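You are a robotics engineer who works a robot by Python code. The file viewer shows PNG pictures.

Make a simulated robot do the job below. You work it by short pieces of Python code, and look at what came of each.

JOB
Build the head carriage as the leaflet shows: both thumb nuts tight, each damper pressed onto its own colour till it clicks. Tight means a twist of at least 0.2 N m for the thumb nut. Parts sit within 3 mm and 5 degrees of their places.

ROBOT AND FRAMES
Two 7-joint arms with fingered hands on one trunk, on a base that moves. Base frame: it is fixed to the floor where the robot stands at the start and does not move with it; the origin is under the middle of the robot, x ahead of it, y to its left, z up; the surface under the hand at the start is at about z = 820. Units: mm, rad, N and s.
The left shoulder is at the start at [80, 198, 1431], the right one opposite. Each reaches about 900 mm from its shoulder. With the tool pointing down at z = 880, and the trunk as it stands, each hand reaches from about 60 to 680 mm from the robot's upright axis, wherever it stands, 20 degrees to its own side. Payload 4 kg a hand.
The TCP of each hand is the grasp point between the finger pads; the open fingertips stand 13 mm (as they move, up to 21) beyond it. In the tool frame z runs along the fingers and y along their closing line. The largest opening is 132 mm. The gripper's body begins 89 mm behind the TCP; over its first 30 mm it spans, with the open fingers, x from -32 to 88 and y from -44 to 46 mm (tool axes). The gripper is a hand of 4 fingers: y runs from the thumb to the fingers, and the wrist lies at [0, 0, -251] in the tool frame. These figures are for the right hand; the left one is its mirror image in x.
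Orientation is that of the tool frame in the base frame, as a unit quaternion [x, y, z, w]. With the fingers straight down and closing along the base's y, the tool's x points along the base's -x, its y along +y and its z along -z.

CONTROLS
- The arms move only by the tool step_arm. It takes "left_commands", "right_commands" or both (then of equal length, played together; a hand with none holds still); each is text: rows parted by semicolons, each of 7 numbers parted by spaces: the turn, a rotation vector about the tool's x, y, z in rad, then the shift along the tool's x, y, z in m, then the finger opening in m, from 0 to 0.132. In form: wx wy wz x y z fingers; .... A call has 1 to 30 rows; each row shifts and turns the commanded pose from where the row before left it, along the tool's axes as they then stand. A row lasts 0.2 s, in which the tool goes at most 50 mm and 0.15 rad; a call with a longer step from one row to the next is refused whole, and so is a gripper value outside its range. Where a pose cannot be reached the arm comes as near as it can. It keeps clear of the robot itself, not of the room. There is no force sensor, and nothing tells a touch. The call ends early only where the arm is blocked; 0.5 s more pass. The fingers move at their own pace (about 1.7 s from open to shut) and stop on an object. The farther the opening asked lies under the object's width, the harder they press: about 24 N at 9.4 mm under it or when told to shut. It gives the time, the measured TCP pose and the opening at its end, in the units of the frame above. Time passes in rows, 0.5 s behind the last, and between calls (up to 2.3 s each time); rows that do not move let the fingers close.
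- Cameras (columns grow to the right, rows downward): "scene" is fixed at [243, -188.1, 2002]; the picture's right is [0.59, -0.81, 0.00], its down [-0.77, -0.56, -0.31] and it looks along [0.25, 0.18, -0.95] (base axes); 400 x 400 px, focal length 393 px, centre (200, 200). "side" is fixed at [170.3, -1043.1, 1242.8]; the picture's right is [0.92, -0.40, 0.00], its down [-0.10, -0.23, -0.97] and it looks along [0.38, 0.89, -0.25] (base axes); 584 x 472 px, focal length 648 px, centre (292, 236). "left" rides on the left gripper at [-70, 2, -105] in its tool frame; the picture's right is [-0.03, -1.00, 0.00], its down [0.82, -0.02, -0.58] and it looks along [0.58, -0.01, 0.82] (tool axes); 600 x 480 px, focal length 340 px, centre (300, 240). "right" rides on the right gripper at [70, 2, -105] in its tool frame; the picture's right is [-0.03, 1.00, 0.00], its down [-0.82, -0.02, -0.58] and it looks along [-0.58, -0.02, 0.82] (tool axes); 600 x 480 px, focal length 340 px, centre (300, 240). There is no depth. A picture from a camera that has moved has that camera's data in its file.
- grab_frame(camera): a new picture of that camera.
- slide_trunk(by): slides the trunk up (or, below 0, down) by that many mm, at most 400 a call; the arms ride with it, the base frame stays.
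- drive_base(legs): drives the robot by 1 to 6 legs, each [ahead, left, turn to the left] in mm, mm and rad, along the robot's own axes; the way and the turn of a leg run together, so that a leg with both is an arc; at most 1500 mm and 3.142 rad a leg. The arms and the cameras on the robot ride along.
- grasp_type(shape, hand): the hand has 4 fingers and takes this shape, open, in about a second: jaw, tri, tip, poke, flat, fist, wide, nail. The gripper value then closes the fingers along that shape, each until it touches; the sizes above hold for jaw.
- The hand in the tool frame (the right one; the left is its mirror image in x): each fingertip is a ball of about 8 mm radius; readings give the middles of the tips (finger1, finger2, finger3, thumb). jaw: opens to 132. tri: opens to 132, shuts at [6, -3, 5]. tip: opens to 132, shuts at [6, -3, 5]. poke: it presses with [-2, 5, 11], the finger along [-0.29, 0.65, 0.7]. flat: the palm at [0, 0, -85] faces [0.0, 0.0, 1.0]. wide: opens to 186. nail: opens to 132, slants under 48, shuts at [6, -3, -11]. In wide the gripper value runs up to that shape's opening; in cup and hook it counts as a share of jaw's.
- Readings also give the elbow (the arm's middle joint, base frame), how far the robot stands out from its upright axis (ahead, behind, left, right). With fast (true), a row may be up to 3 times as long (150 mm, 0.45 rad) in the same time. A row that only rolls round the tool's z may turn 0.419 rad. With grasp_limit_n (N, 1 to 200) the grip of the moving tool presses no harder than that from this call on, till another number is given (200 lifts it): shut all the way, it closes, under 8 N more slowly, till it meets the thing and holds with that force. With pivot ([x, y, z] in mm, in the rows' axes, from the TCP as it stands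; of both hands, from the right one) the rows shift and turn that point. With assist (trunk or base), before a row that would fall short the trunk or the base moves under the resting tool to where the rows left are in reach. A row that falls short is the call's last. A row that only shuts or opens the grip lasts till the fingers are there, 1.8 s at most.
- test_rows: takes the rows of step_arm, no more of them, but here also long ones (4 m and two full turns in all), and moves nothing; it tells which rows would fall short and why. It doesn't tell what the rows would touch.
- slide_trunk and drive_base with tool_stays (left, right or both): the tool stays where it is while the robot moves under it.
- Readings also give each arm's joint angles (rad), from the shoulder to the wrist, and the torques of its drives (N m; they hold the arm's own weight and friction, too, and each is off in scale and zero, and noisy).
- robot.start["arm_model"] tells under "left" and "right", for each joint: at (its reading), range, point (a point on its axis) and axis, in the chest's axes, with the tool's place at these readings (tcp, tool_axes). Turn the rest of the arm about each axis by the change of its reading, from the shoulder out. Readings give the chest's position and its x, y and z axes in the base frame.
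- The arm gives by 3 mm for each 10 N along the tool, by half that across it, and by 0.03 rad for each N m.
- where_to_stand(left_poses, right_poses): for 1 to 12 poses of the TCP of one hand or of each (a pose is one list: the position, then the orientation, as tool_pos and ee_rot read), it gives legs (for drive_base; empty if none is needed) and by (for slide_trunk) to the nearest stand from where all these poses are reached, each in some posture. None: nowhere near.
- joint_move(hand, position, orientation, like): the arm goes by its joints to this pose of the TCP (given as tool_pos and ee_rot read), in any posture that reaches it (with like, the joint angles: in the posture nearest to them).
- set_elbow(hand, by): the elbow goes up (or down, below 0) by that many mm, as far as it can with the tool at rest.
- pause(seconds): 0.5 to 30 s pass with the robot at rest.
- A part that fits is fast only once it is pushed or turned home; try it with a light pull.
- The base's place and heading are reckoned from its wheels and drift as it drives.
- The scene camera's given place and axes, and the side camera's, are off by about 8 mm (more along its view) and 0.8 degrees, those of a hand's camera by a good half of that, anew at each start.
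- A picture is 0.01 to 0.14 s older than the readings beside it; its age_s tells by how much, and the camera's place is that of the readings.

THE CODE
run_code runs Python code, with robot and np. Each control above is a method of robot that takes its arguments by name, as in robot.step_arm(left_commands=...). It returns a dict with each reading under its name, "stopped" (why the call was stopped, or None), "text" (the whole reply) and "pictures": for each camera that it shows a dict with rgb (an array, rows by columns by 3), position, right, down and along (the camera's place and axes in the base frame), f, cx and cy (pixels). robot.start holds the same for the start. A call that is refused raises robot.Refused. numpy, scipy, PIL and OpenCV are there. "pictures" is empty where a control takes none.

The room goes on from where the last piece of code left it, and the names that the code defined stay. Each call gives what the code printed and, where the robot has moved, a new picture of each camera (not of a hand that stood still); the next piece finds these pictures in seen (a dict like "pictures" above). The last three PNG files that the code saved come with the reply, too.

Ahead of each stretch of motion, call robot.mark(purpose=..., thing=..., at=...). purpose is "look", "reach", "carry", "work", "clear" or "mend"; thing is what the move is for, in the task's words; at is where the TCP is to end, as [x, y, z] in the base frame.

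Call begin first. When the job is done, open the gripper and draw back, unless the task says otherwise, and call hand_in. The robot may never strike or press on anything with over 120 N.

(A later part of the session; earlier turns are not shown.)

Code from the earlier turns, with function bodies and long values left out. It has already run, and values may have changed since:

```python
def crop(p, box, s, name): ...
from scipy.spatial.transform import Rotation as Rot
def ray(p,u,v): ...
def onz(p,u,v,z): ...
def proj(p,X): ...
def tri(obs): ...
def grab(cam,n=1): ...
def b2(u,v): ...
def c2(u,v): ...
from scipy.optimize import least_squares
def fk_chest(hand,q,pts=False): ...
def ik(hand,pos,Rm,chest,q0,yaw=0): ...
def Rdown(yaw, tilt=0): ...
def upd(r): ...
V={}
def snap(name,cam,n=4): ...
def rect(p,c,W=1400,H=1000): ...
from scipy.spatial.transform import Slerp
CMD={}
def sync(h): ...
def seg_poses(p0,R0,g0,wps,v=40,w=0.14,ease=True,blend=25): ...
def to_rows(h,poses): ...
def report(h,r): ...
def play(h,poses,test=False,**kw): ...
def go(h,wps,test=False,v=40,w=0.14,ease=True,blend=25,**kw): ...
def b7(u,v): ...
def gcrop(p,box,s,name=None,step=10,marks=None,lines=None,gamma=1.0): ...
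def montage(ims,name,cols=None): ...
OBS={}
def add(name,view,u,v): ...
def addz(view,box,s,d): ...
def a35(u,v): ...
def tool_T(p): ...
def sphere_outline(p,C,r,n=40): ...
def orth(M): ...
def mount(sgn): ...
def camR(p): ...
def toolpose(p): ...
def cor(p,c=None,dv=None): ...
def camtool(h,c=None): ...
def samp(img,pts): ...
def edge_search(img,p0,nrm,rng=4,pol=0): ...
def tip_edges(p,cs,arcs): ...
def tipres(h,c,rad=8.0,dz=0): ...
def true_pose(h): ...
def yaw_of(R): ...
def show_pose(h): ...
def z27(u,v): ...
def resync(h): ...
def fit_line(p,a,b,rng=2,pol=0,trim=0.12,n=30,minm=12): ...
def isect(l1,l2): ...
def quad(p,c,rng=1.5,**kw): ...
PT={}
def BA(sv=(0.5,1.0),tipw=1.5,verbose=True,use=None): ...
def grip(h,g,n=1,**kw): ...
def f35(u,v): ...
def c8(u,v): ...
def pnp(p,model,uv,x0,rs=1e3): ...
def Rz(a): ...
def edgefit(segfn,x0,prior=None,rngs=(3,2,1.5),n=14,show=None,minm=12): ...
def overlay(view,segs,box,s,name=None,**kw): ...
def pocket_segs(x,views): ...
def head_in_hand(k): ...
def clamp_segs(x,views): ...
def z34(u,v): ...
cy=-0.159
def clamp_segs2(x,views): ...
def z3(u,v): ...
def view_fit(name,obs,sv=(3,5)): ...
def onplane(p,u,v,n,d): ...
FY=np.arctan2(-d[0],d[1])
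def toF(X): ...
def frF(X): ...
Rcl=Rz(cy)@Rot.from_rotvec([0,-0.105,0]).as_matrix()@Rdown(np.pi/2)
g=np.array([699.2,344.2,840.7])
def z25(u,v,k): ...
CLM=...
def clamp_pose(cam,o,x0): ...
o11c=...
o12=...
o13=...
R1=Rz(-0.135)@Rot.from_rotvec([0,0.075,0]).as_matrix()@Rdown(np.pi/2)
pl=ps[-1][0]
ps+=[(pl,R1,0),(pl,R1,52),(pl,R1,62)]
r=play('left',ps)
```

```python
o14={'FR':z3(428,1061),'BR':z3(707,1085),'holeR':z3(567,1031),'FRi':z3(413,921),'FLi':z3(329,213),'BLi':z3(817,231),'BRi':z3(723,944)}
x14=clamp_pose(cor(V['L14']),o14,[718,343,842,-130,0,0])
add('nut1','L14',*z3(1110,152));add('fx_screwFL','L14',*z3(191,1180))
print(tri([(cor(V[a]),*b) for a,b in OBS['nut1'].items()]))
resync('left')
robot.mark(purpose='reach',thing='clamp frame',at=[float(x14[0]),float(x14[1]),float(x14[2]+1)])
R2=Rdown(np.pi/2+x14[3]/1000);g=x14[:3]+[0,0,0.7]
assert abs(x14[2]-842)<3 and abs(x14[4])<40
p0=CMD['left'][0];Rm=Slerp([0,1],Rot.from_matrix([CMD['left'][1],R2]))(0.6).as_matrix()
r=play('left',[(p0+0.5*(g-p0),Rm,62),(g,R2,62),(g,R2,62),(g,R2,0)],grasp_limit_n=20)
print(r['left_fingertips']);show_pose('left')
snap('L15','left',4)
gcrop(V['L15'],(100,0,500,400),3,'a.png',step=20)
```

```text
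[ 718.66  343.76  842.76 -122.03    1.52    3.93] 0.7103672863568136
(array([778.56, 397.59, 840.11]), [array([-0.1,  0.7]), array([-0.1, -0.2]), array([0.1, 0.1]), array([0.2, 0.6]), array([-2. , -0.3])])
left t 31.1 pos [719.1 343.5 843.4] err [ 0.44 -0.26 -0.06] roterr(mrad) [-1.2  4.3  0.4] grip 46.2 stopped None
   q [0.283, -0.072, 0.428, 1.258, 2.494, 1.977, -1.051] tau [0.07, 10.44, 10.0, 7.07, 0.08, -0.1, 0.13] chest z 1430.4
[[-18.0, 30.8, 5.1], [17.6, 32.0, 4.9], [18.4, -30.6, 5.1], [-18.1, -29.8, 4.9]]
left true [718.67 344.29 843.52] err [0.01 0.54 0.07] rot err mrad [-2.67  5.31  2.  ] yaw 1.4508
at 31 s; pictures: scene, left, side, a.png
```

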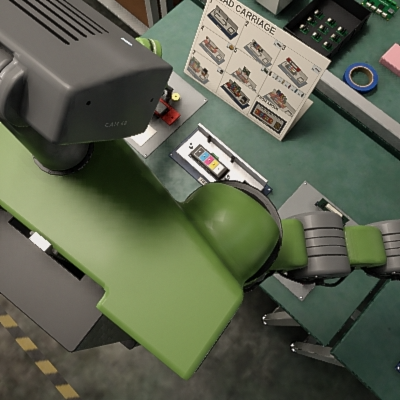

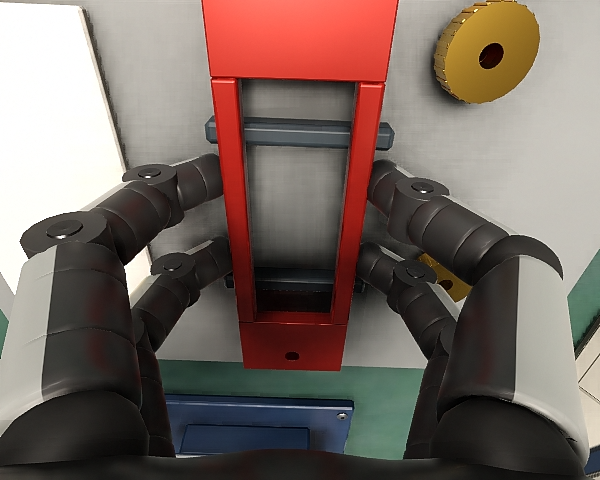

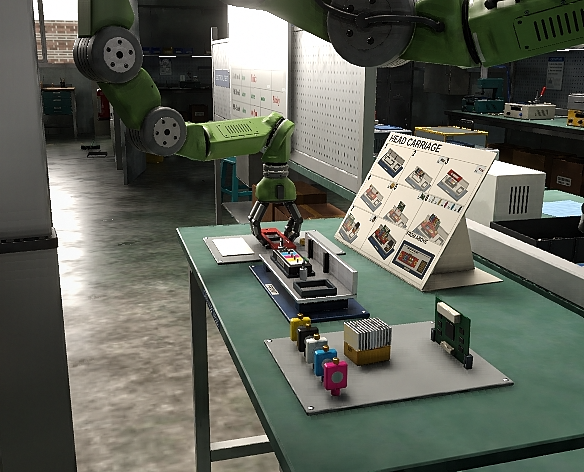

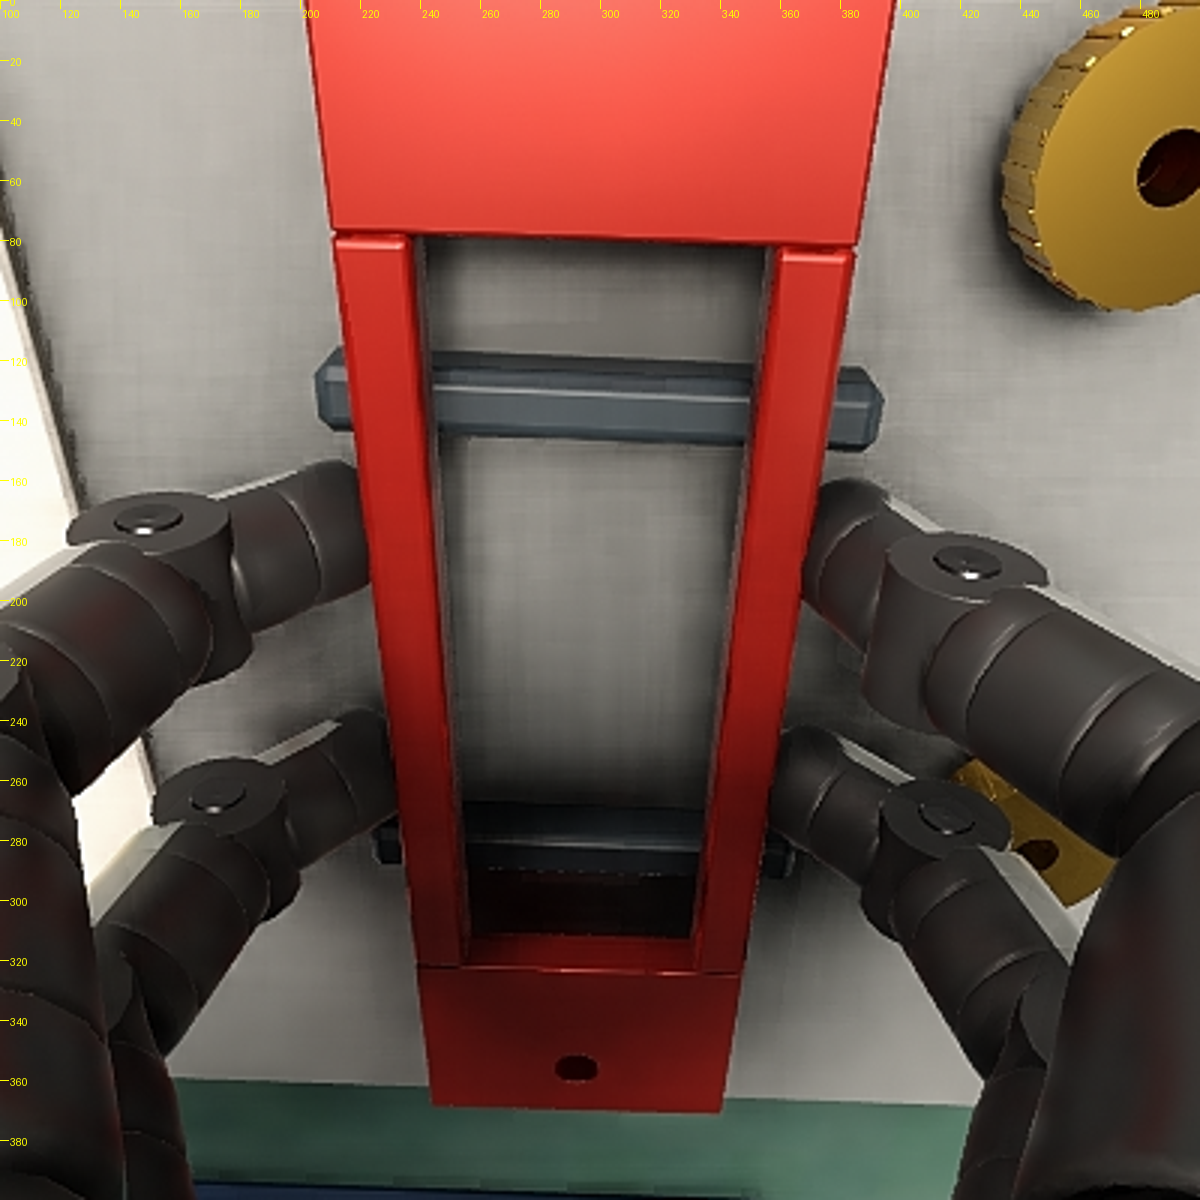

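```python
add('nut2','L15',*z3(1037,854));add('nut2','S0',*b7(566,291));add('nut1','L15',491.3,55.7)
print(tri([(cor(V[a]),*b) for a,b in OBS['nut2'].items()]))
resync('left')
robot.mark(purpose='carry',thing='clamp frame',at=[643,69.5,886])
p0=CMD['left'][0];R3=Rdown(np.pi/2+FY)
go('left',[(p0+[0,0,25],None,0,20),([690,325,925],R3,0,30),([660,200,932],R3,0),([644,80,928],R3,0),([643,69.5,916],R3,0,15)])
show_pose('left')
snap('L16','left',6)
gcrop(V['L16'],(100,0,500,400),3,'a.png',step=20)
gcrop(snap('D4','side',4),(250,210,340,300),11,'b.png')
```

```text
(array([780.16, 308.07, 839.17]), [array([-2.4, -0.5]), array([ 0.2, -0.3])])
left t 34.1 pos [641.9  71.1 916.3] err [-1.1  1.6  0.3] roterr(mrad) [ 4.1 -1.7 -3.6] grip 45.8 stopped None
   q [-0.517, -0.278, 0.553, 1.578, 2.262, 2.351, -0.485] tau [0.48, 7.27, 9.56, 7.8, 0.01, -0.11, 0.07] chest z 1430.5
left true [641.23  69.12 914.99] err [-1.77 -0.38 -1.01] rot err mrad [ 2.68 -3.16 -6.74] yaw 1.4417
at 34 s; pictures: scene, left, side, a.png, b.png
```

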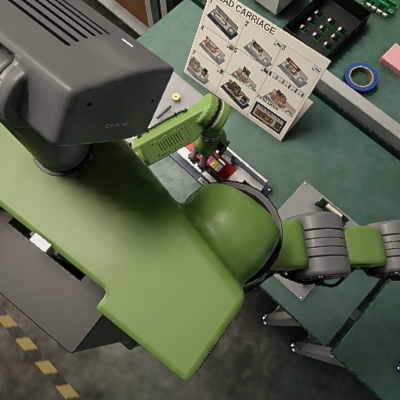

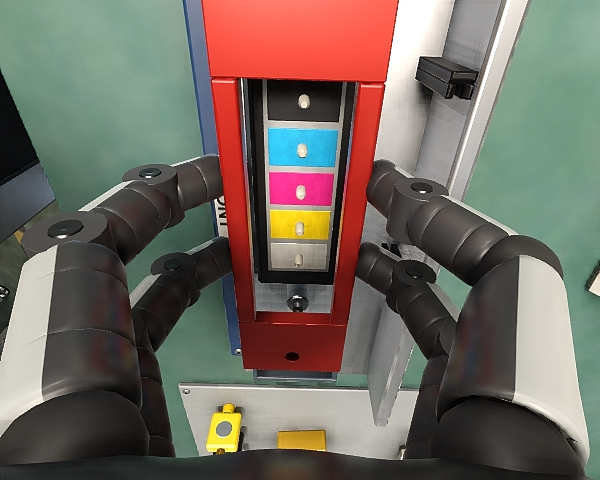

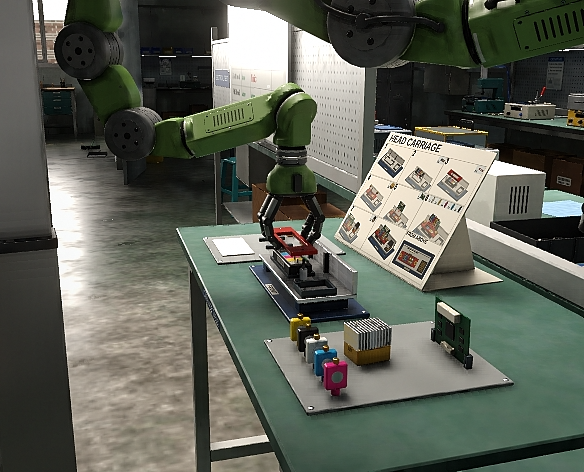

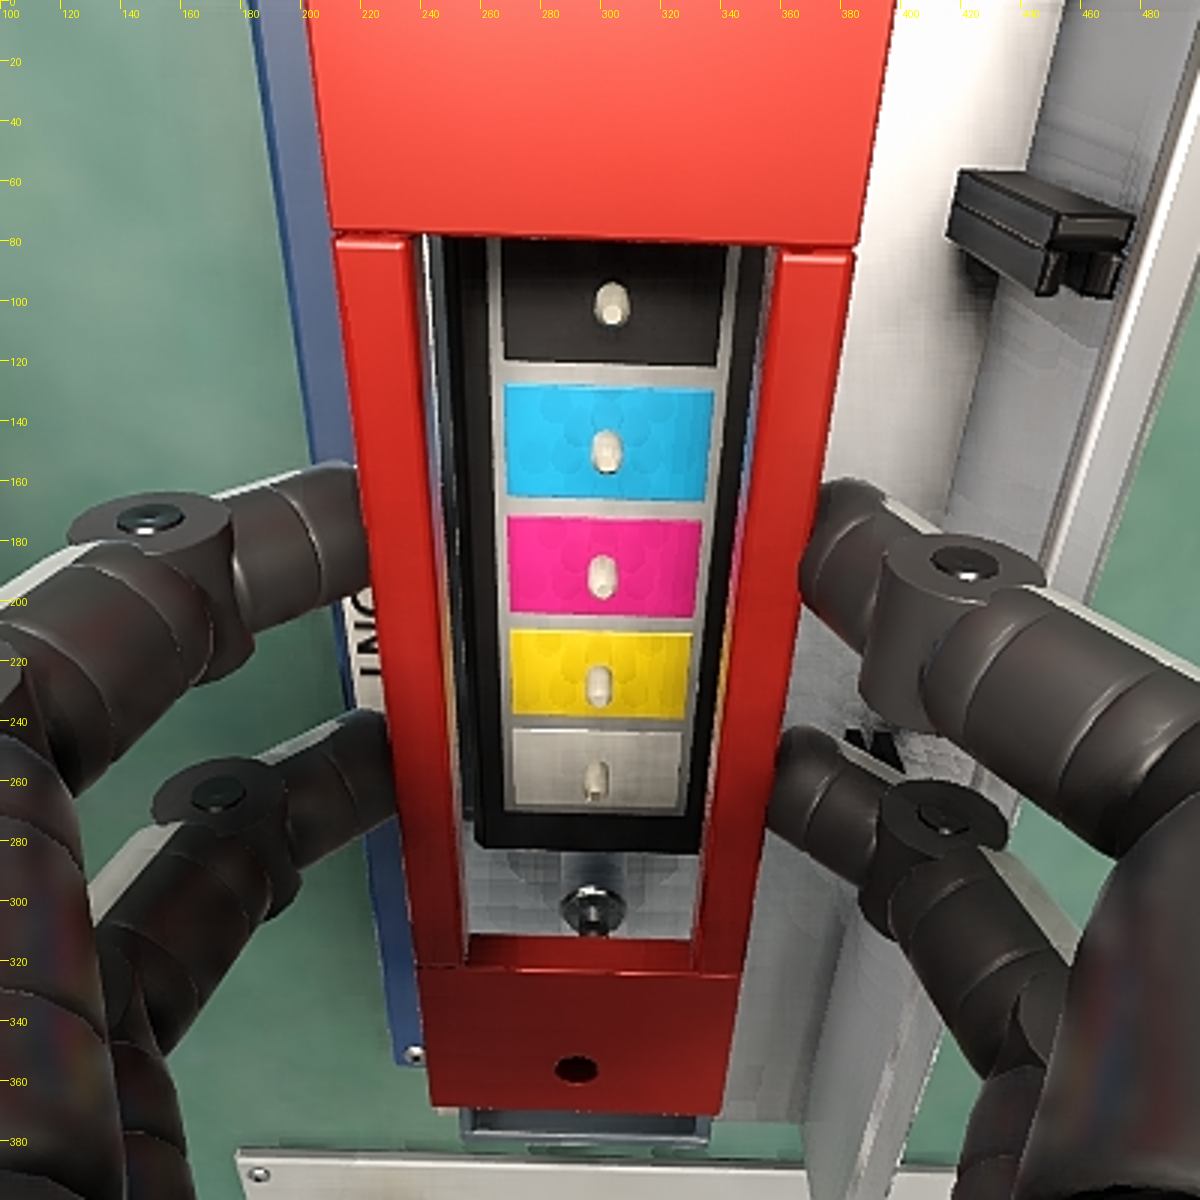

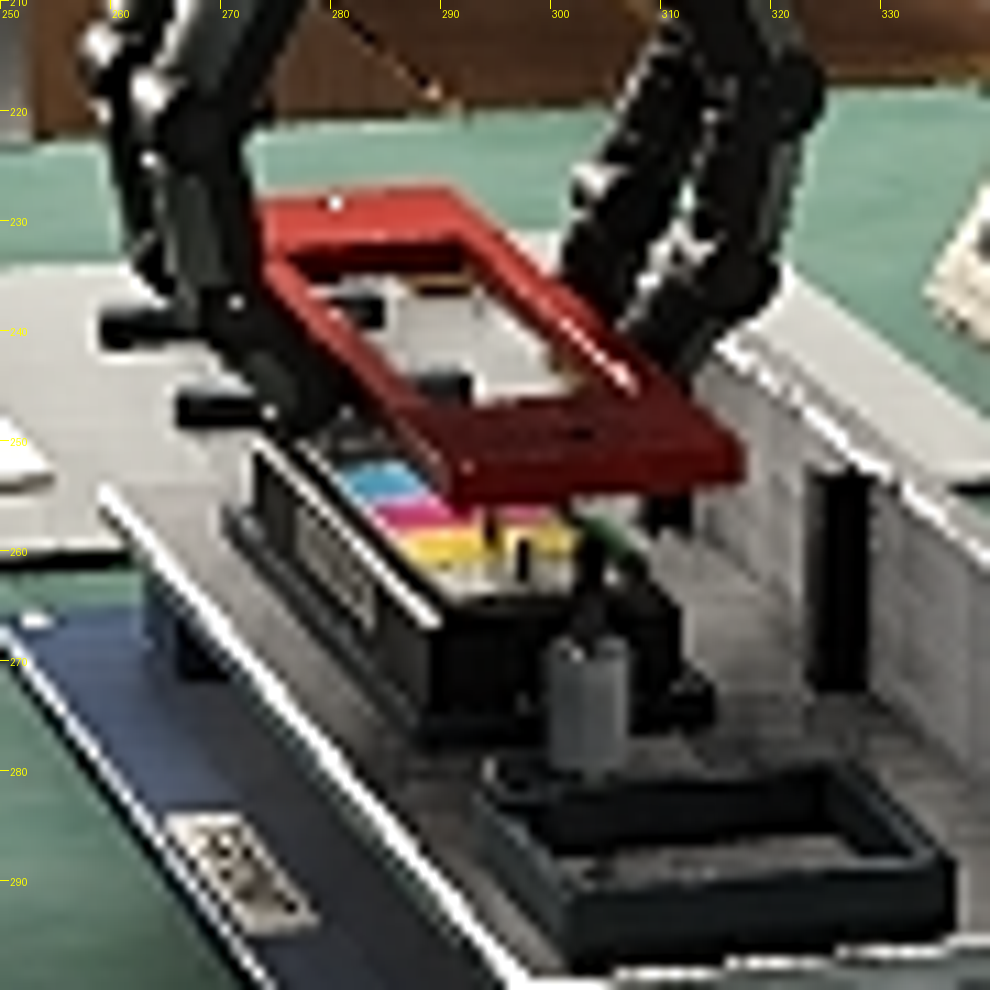

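```python
def addquad(prefix,view,c,rng=1.2):
    q=quad(V[view],c,rng)
    if np.abs(q-np.array(c)).max()>2: print('quad moved',prefix,view,(q-c).round(1).tolist())
    for n,uv in zip(['BL','BR','FR','FL'],q): add(prefix+n,view,*uv)
    return q
addquad('h3_cy','L9',[z34(*q) for q in[(555,473),(662,476),(662,646),(563,644)]])
addquad('h3_mg','L9',[z34(*q) for q in[(681,476),(789,479),(777,650),(681,648)]])
addquad('h3_ye','L9',[z34(*q) for q in[(808,480),(916,484),(895,655),(797,653)]])
addquad('h3_cy','L16',[z3(*q) for q in[(713,389),(705,501),(507,494),(505,383)]])
addquad('h3_mg','L16',[z3(*q) for q in[(702,520),(695,618),(510,610),(508,515)]])
addquad('h3_ye','L16',[z3(*q) for q in[(692,634),(686,719),(512,712),(510,629)]])
add('h3_lblBR','L16',*z3(683,816));add('h3_lblFR','L16',*z3(506,811));add('shR','L16',*z3(594,911));add('trR_screwFL','L16',*z3(259,1175));add('fx_screwFR','L16',*z3(414,1055));add('fx_screwFR','S0',*b7(1029,1139))
BA(sv=(0.6,1.3))
for k in ['studL','studR','shL','shR','h3_lblBL','h3_lblBR','h3_lblFR','h3_mgBL','h3_mgFR','nut1','nut2']: print(k,PT[k],toF(PT[k]))
o16={'FR':z3(431,1106),'BR':z3(721,1115),'holeR':z3(576,1069),'FRi':z3(417,966),'FLi':z3(332,233),'BLi':z3(857,248),'BRi':z3(740,975)}
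x16=clamp_pose(cor(V['L16']),o16,[642,69,914,-130,0,0]);print(toF(x16[:3]))
def cfit(view,x):
    vw={view:cor(V[view])}
    def segs(x):
        O=x[:3];R=Rot.from_euler('ZYX',x[3:6]/1000).as_matrix();W,L,l=x[6:9];p=vw[view];S=[]
        def seg(A,B): S.append((p,O+R@np.array(A),O+R@np.array(B),0))
        for s in(1,-1): seg([s*W,68,0],[s*W,56,0]);seg([s*W,-56,0],[s*W,-L+3,0]);seg([s*W,50,0],[s*W,42,0])
        seg([-W+3,-L,0],[W-3,-L,0]);seg([-14,l,0],[14,l,0])
        return S
    return edgefit(segs,np.r_[x,25.5,90,53],prior=lambda y:np.r_[(y[4:6]-x[4:6])/3,(y[6]-25.5)/0.1,(y[7]-90)/0.05,(y[8]-53)/0.05])
x16b=cfit('L16',x16);print(x16b,toF(x16b[:3]))
```

```text
left [  1.81   0.26  -3.75   3.17  -4.1  -10.68] +- [0.37 0.58 0.74 1.91 1.85 1.38]
right [ 0.87  0.42  1.6   2.4   0.07 -4.54] +- [0.78 0.8  0.78 4.84 4.51 2.26]
scene [ 4.86  4.97  1.3  -5.48 -2.67 -2.05] +- [5.41 5.7  3.77 4.48 4.25 2.51]
side [ -2.67  -2.61 -10.65  -8.79  -1.95  -2.56] +- [2.75 3.55 5.01 2.55 1.95 4.68]
tip [8.45 0.13] cost 54.817252607784994
L0 22 rms 0.23 [-0.45  0.47  0.1   0.62  0.37  0.11] []
L1 17 rms 0.19 [ 0.29 -0.08  0.32 -0.39  0.11  0.38] []
S0 12 rms 0.19 None []
L10 13 rms 0.33 [-0.42  0.22  0.35 -0.1   0.41  0.08] []
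L11 10 rms 0.22 [ 0.49  0.03 -0.86  0.55 -0.76  0.09] []
L2 13 rms 0.10 [-0.01 -0.69  1.06 -0.4   0.09  0.27] []
L9 20 rms 0.24 [-0.07 -0.01  0.2   0.97 -0.02  0.43] [('h3_yeFR', [-0.4, -1.1])]
L3 12 rms 0.08 [ 0.73  0.09 -0.22  0.09 -0.4  -0.68] []
L5 3 rms 0.22 [ 0.23 -0.47 -1.02 -0.46 -0.27 -0.61] []
D0 11 rms 0.13 None []
L16 17 rms 0.18 [0.12 0.51 0.31 0.08 0.07 0.11] []
L14 2 rms 0.02 [-0.06  0.21 -0.18  0.25 -0.03  0.05] []
L6 3 rms 0.07 [-0.09  0.01 -0.    0.01  0.09  0.09] []
L15 2 rms 0.03 [-0.7  -0.27 -0.22 -0.09  0.35 -0.18] []
studL [652.63 146.85 895.38] [  0.19  77.95 895.38]
studR [634.21  -7.56 897.03] [  0.75 -77.56 897.03]
shL [652.71 146.7  876.75] [  0.28  77.81 876.75]
shR [633.39  -8.45 876.33] [  0.04 -78.54 876.33]
h3_lblBL [665.5  116.91 877.61] [ 16.61  49.81 877.61]
h3_lblBR [652.79  16.35 877.69] [ 16.27 -51.55 877.69]
h3_lblFR [619.88  20.76 878.28] [-16.92 -51.19 878.28]
h3_mgBL [658.73  75.29 878.28] [ 14.97   7.67 878.28]
h3_mgFR [626.93  62.09 878.11] [-14.97  -9.31 878.11]
nut1 [779.28 397.79 839.45] [ 95.26 342.47 839.45]
nut2 [780.41 307.79 839.07] [107.37 253.28 839.07]
[ 640.58   69.77  915.17 -123.27   -7.03   11.28] 0.8571781410078074
[ -2.37  -0.02 915.17]
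edge res [0.1, -0.1, -0.1, -0.2, 0.1, 0.1, -0.0, -0.1]
[ 640.62   70.    915.23 -123.32   -8.67    6.83   25.67   90.     53.  ] [ -2.35   0.21 915.23]
at 34 s; pictures: none, as the robot has not moved
```

```python
def nudge(h,d,rot=None,n=2,**kw):
    p,R,g=CMD[h];d=np.array(d,float);rot=np.zeros(3) if rot is None else np.array(rot,float)
    return play(h,[(p+d*(i+1)/n,Rot.from_rotvec(rot*(i+1)/n).as_matrix()@R,g) for i in range(n)],**kw)
nudge('left',Rz(FY)@[2.6,-0.3,-8.5],rot=[-0.003,0.004,0.001],n=3)
show_pose('left')
snap('L17','left',6)
def track_quads(view,prefixes):
    o={}
    for pf in prefixes:
        c=proj(cor(V[view]),np.array([PT[pf+n] for n in['BL','BR','FR','FL']]))
        q=quad(V[view],c,3);q=quad(V[view],q,1.2)
        for n,uv in zip(['BL','BR','FR','FL'],q): o[pf+n]=uv
    V[view]['dv']=view_fit(view,o,sv=(0.8,1.5));return o
track_quads('L17',['h3_cy','h3_mg','h3_ye'])
T0,R0_=toolpose(V['L16']);T1,R1_=toolpose(V['L17'])
x17=cfit('L17',np.r_[x16b[:3]+T1-T0,x16b[3:6]]);print(x17,toF(x17[:3]))
gcrop(V['L17'],(100,0,500,400),3,'a.png',step=20)
gcrop(snap('D4','side',4),(250,210,340,300),11,'b.png')
```

```text
left t 35.0 pos [643.7  69.3 907.6] err [-1.84  0.42  0.1 ] roterr(mrad) [ 4.3 -5.5 -4.6] grip 45.8 stopped None
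   q [-0.515, -0.262, 0.527, 1.567, 2.292, 2.311, -0.459] tau [-0.3, 7.7, 9.76, 7.71, 0.03, -0.09, 0.12] chest z 1430.5
left true [643.49  69.29 907.28] err [-2.06  0.41 -0.22] rot err mrad [ 4.62 -5.4  -5.69] yaw 1.4437
L17 dv [ 0.45 -1.19 -1.92 -0.85 -0.06  0.33] res [-1.4 -1.4 -0.8 -0.2  2.  -0.3  2.  -2.  -4.7 -1.  -5.3  0.5  2.   0.2  1.7  0.3 -1.   0.2 -1.9  0.4  2.3  1.1  1.5  0.5]
edge res [0.0, 0.0, 0.0, -0.1, -0.0, 0.0, 0.0, -0.1]
[ 643.27   68.64  907.12 -120.85   -6.67    3.64   25.29   90.     53.  ] [  0.44  -0.81 907.12]
at 35 s; pictures: scene, left, side, a.png, b.png
```

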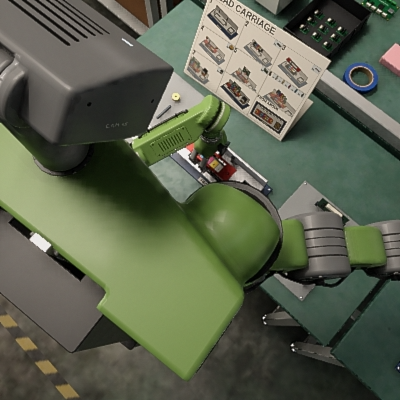

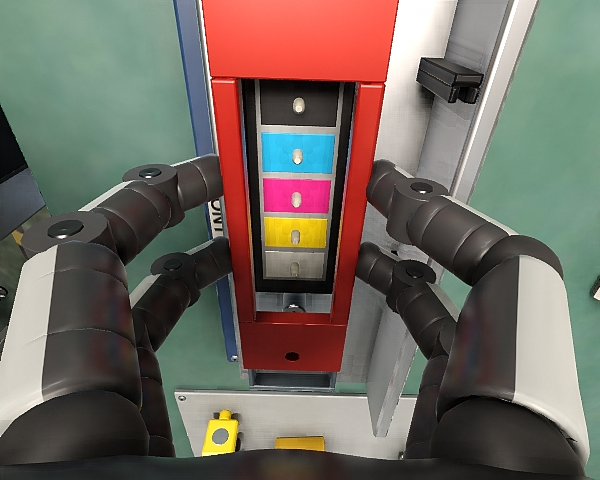

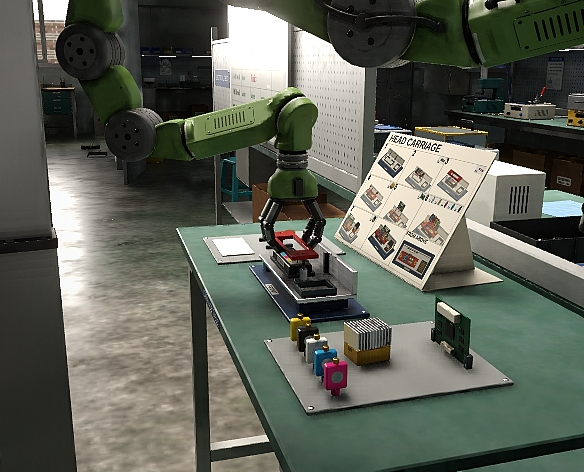

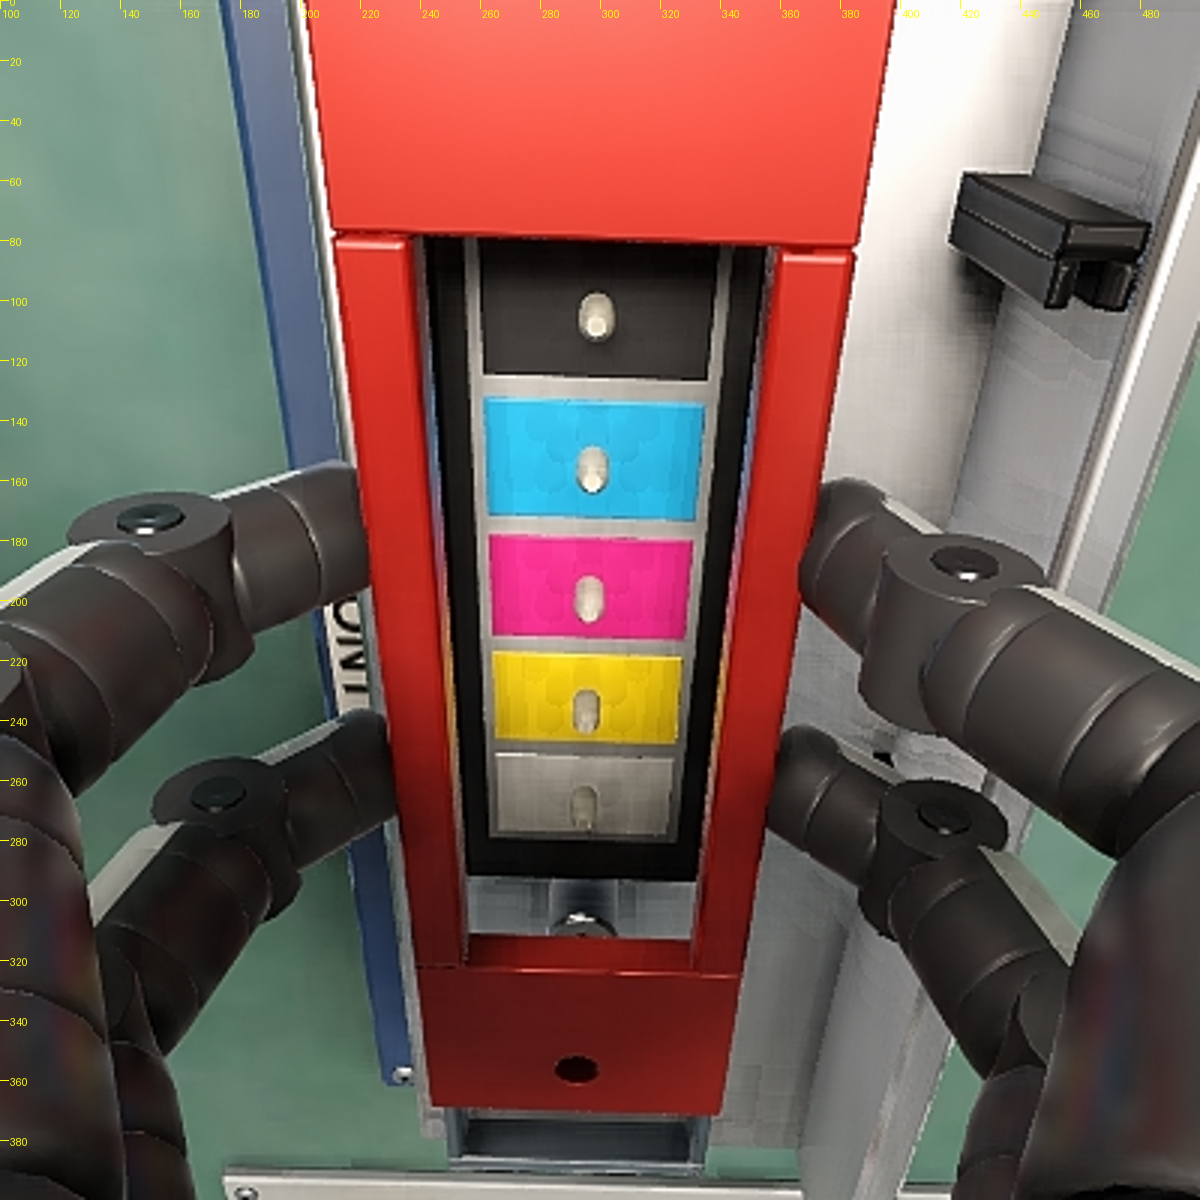

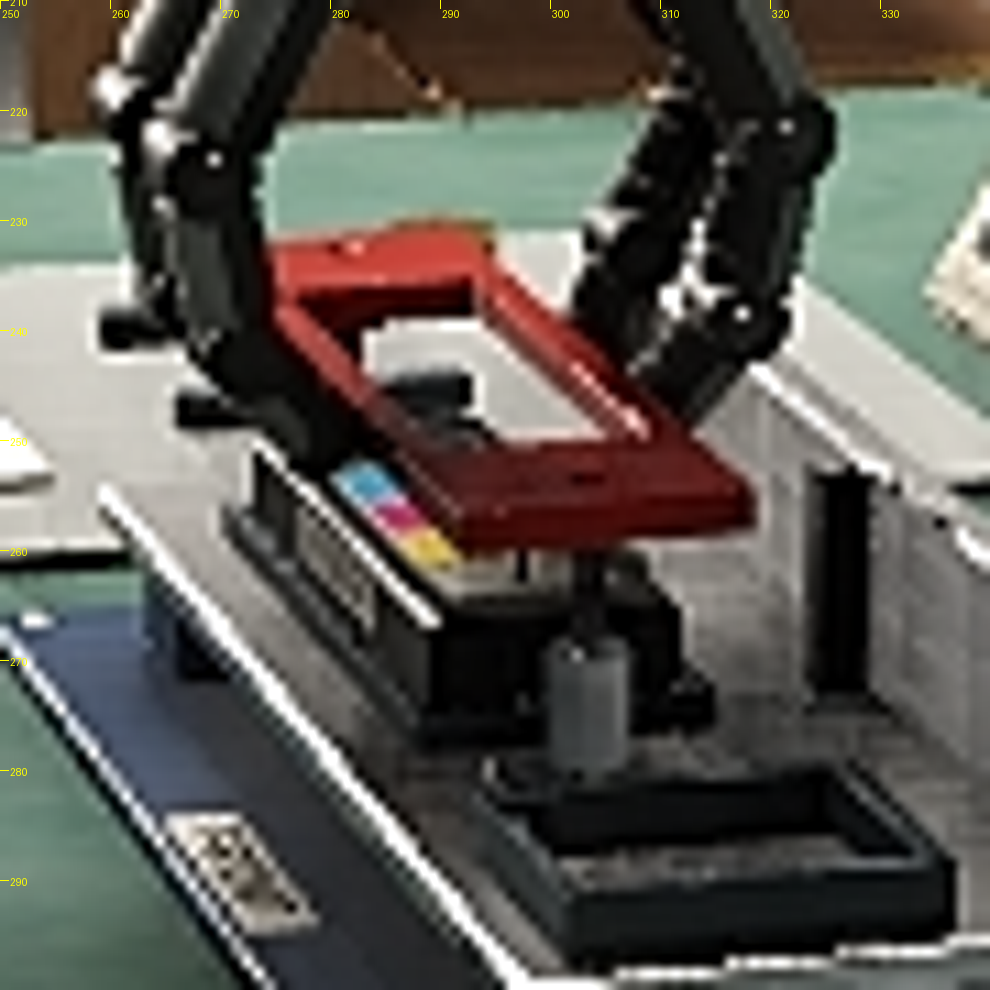

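```python
def chroma(p):
    a=p['rgb'].astype(float);q=dict(p);q['rgb']=a-a.mean(2,keepdims=True);return q
def track_quads(view,prefixes,keep=False):
    o={};pc=chroma(V[view]);V[view].pop('dv',None)
    for pf in prefixes:
        c=proj(cor(V[view]),np.array([PT[pf+n] for n in['BL','BR','FR','FL']]))
        q=quad(pc,c,2.5);q=quad(pc,q,1.2)
        for n,uv in zip(['BL','BR','FR','FL'],q): o[pf+n]=uv
    V[view]['dv']=view_fit(view,o,sv=(0.8,1.5))
    if keep:
        for k,uv in o.items(): add(k,view,*uv)
    return o
track_quads('L17',['h3_cy','h3_mg','h3_ye'],True)
x17=cfit('L17',np.r_[x16b[:3]+T1-T0,x16b[3:6]]);print(x17,toF(x17[:3]))
c=cor(V['L17'])
gcrop(V['L17'],(250,120,350,320),6,'a.png',marks=proj(c,np.array([PT[k] for k in PT if k.startswith('h3') or k=='shR'])))
```

```text
L17 dv [-0.1  -0.2   0.23 -0.    0.03 -0.29] res [ 0.2  0.3  0.2  0.2  0.2  0.1 -0.4 -0.1  0.5 -0.3 -0.2  0.3  0.1  0.  -0.2  0.1  0.1 -0.1 -0.7 -0.2  0.1  0.2 -0.1 -0.4]
edge res [0.0, -0.0, -0.0, -0.1, 0.0, 0.0, -0.3, -0.1]
[ 642.5    69.54  907.92 -121.63  -28.03    5.41   25.6    90.     53.  ] [ -0.43  -0.01 907.92]
at 35 s; pictures: a.png
```

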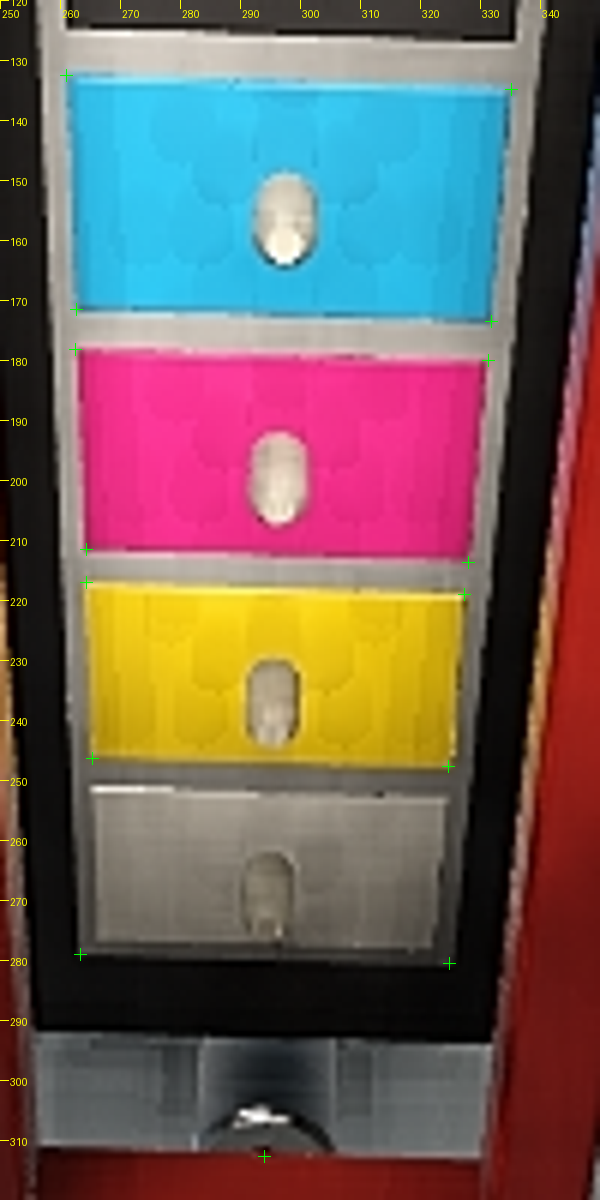

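```python
p,R,g=CMD['left'];d=Rz(FY)@[0.5,0,0]
play('left',[(p+d+[0,0,-z],R,g) for z in(1,3,5.5,8)])
show_pose('left')
snap('L18','left',4)
track_quads('L18',['h3_cy','h3_mg','h3_ye'])
T2,_=toolpose(V['L18'])
x18=cfit('L18',np.r_[x16b[:3]+T2-T0,x16b[3:6]]);print(x18,toF(x18[:3]))
gcrop(V['L18'],(200,200,400,400),5,'a.png',step=20,gamma=0.7)
```

```text
left t 36.1 pos [644.7  70.1 899.6] err [-1.34  1.28  0.1 ] roterr(mrad) [ 4.3 -5.5 -4.6] grip 45.8 stopped None
   q [-0.511, -0.253, 0.503, 1.56, 2.318, 2.272, -0.436] tau [0.39, 8.09, 9.52, 7.43, 0.04, -0.1, 0.1] chest z 1430.5
left true [644.85  70.64 899.44] err [-1.19  1.82 -0.06] rot err mrad [ 4.99 -7.13 -7.41] yaw 1.4420
L18 dv [-0.8  -1.04 -0.   -0.09  0.32 -0.02] res [ 0.1  0.2  0.1  0.  -0.1  0.2 -0.2  0.   0.4 -0.2 -0.1  0.3  0.4 -0.  -0.3  0.  -0.2 -0.3 -0.4 -0.4  0.4  0.2 -0.1 -0.2]
edge res [0.0, -0.0, -0.1, -0.0, 0.0, 0.0, -0.0, None]
[ 643.45   71.45  900.25 -123.     -9.61    5.48   25.5    90.     53.  ] [  0.28   1.99 900.25]
at 36 s; pictures: scene, left, side, a.png
```

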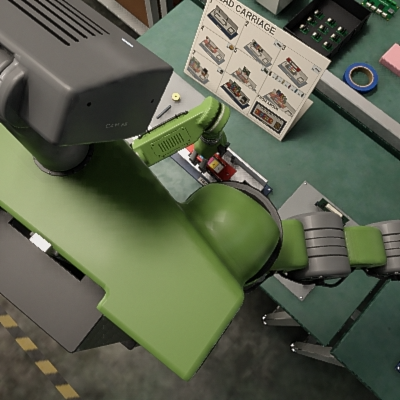

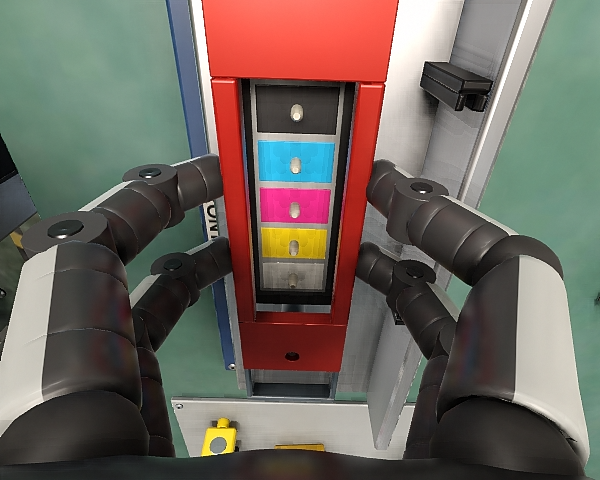

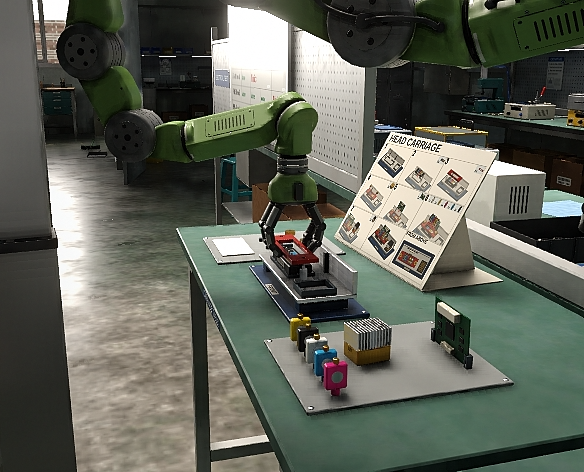

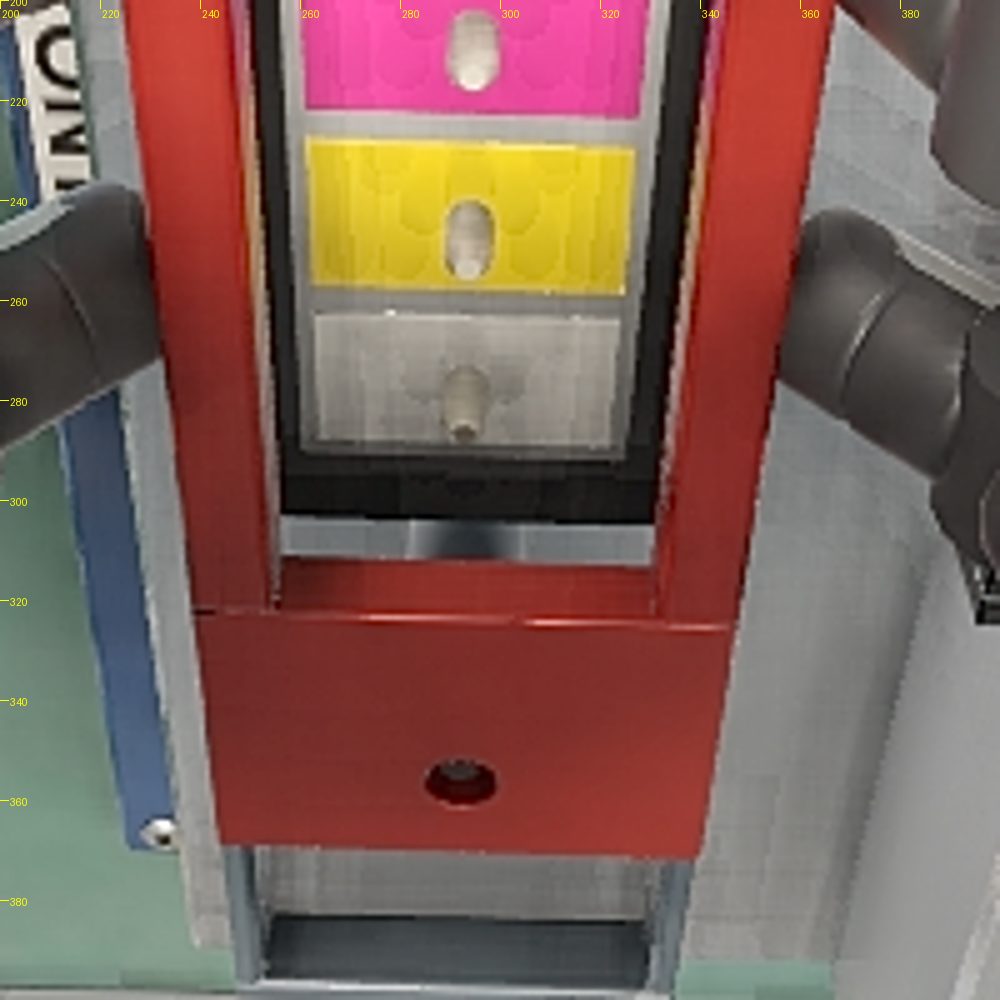

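```python
p,R,g=CMD['left']
play('left',[(p+[0,0,-z],R,g) for z in(3,7.5,11.5,14,15.3)])
show_pose('left')
snap('L19','left',4)
track_quads('L19',['h3_cy','h3_mg','h3_ye'])
x19=clamp_pose(cor(V['L19']),o16,[642,69,885,-123,0,0]);print(toF(x19[:3]))
gcrop(V['L19'],(100,0,500,400),3,'a.png',step=20)
gcrop(snap('D4','side',4),(250,210,340,300),11,'b.png')
```

```text
left t 37.3 pos [645.6  69.  887.4] err [-0.44  0.18  3.2 ] roterr(mrad) [ 4.3 -5.5 -4.6] grip 45.8 stopped None
   q [-0.513, -0.232, 0.466, 1.541, 2.356, 2.213, -0.398] tau [0.29, 7.4, 8.28, 5.89, 0.05, -0.09, 0.07] chest z 1429.8
left true [644.18  67.7  886.26] err [-1.86 -1.12  2.06] rot err mrad [ 3.55 -3.4  -8.5 ] yaw 1.4409
L19 dv [ 0.47  0.82  0.12  0.36 -0.08  0.27] res [ 0.2 -0.1  0.1 -0.  -0.   0.1 -0.5  0.3  0.4 -0.2 -0.1  0.3  0.2 -0.1 -0.3 -0.  -0.  -0.1 -0.3 -0.3  0.   0.3  0.1 -0.3]
[ 643.91   68.7   886.23 -123.85   -3.65    9.02] 0.8571793001565311
[  1.07  -0.68 886.23]
at 37 s; pictures: scene, left, side, a.png, b.png
```

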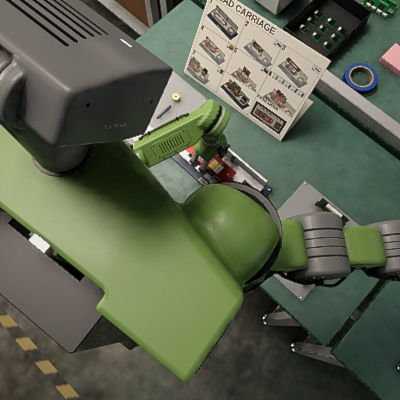

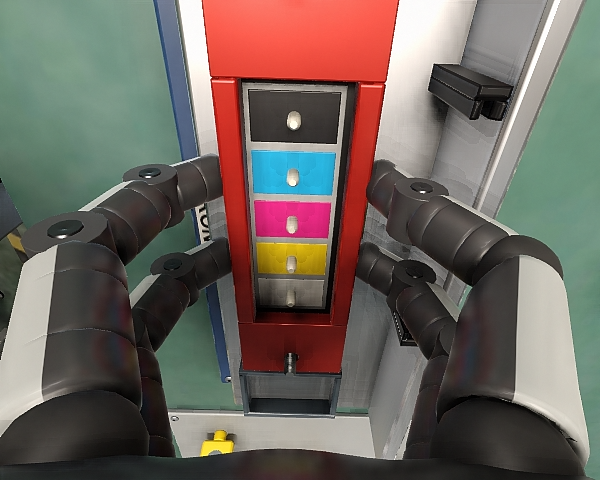

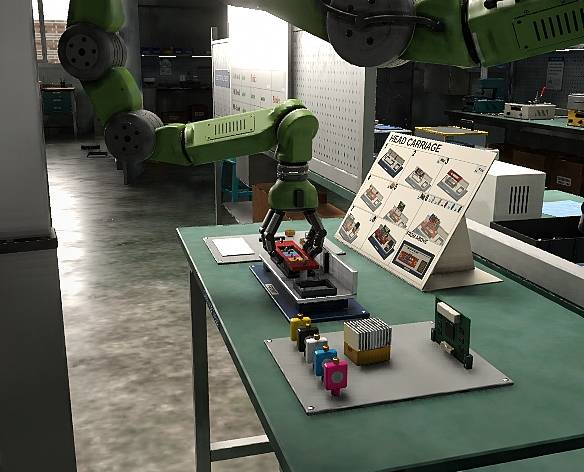

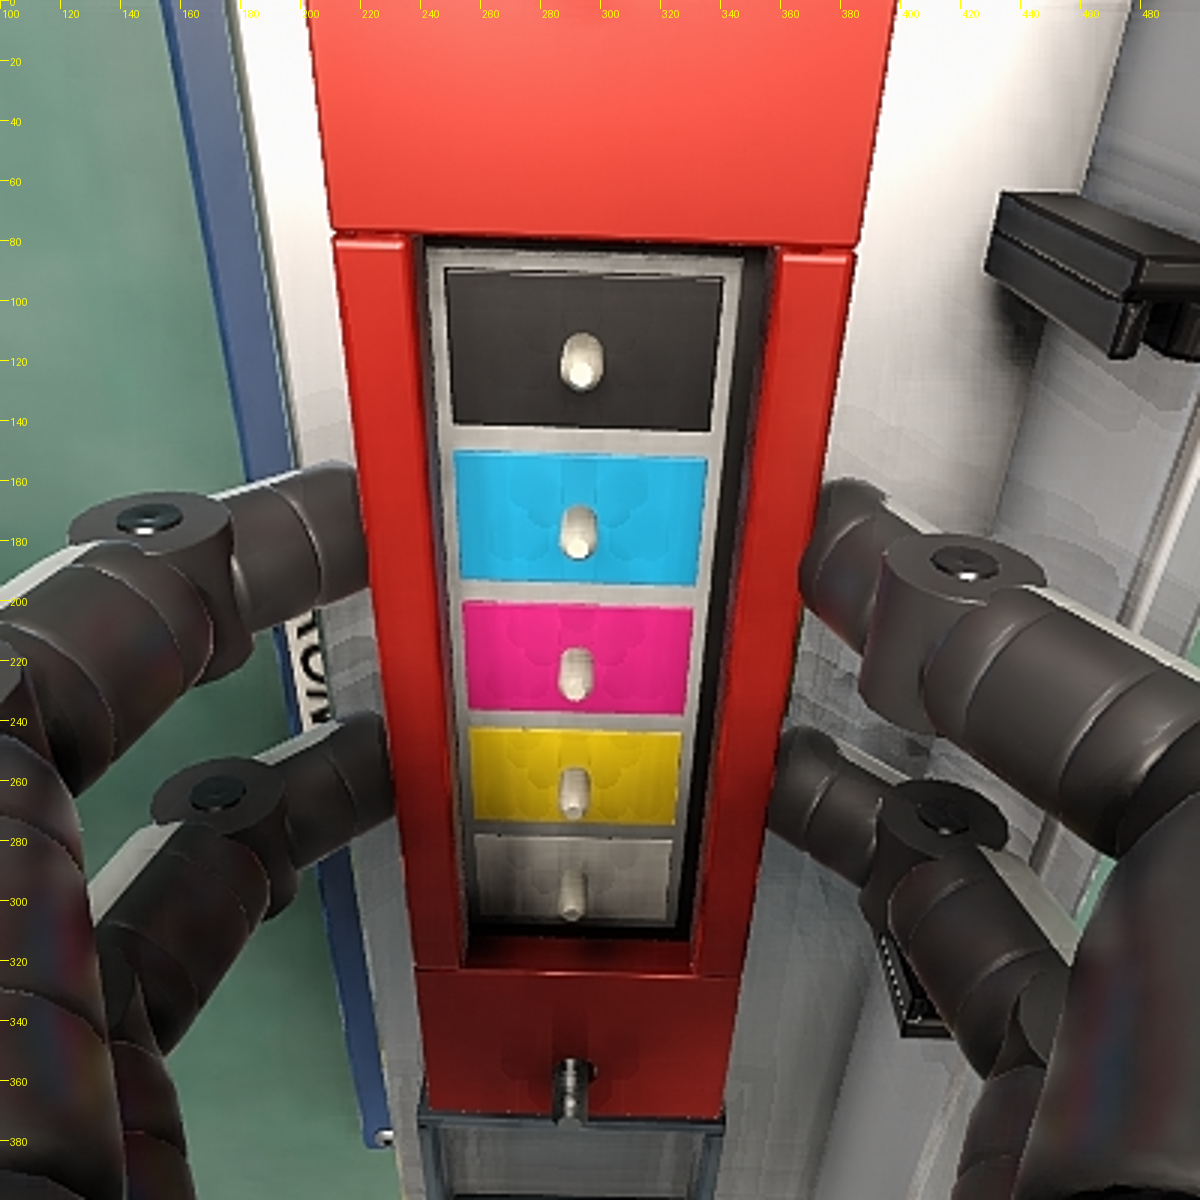

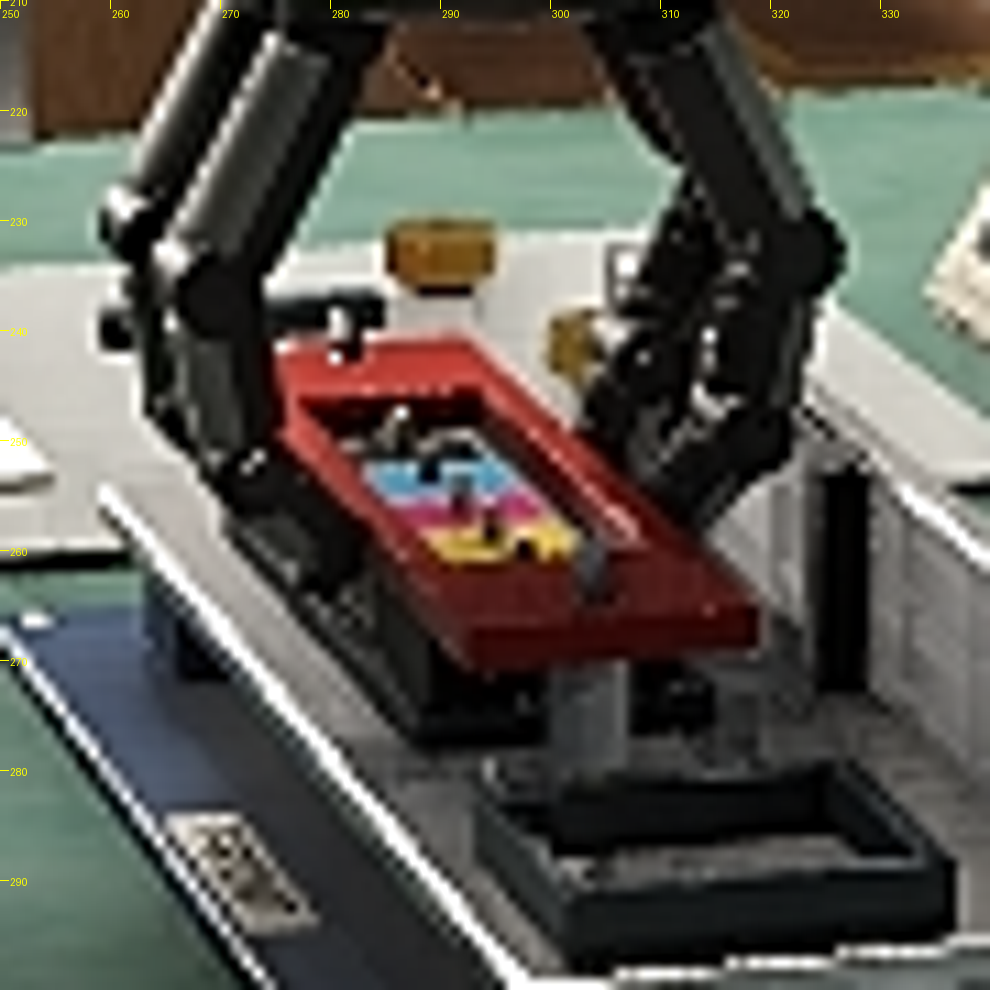

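```python
def Rtilt(yaw,tilt,hd=0):
    # lean the fingers forward (towards heading hd) by tilt
    return Rz(hd)@Rot.from_rotvec([0,-tilt,0]).as_matrix()@Rz(-hd)@Rdown(yaw)
c=cor(V['L14'])
for q in[(1110,152),(975,170),(1075,290),(1000,250),(1020,55)]: print(onz(c,*z3(*q),839.5),np.linalg.norm(onz(c,*z3(*q),839.5)-onz(c,*z3(1110,152),839.5)))
print(np.linalg.norm(onz(c,*z3(1075,162),839.5)-onz(c,*z3(1146,142),839.5)))
p,R,g=CMD['left']
Rl=Rtilt(np.pi-0.05,0.5,-0.05)
ps=[(p,R,55),(p,R,55)]+seg_poses(p,R,55,[(p+[0,0,40],R,55,18),([715,105,965],Rtilt(2.2,0.2),80),([820,160,985],Rl,132)])
play('left',ps,test=True)
```

```text
[779.27 397.79 839.5 ] 0.0
[766.38 397.38 839.5 ] 12.900840911120307
[777.92 384.94 839.5 ] 12.917009072395155
[769.7 389.6 839.5] 12.596129040494628
[769.56 406.87 839.5 ] 13.294641276146944
6.600813887015523
every row is in reach
left fingertips at the last pose, as now bent (base frame): [[804.0, 128.0, 973.0], [835.0, 128.0, 990.0], [839.0, 188.0, 990.0], [807.0, 190.0, 973.0]]
18 rows
at 37 s; pictures: scene, side
```

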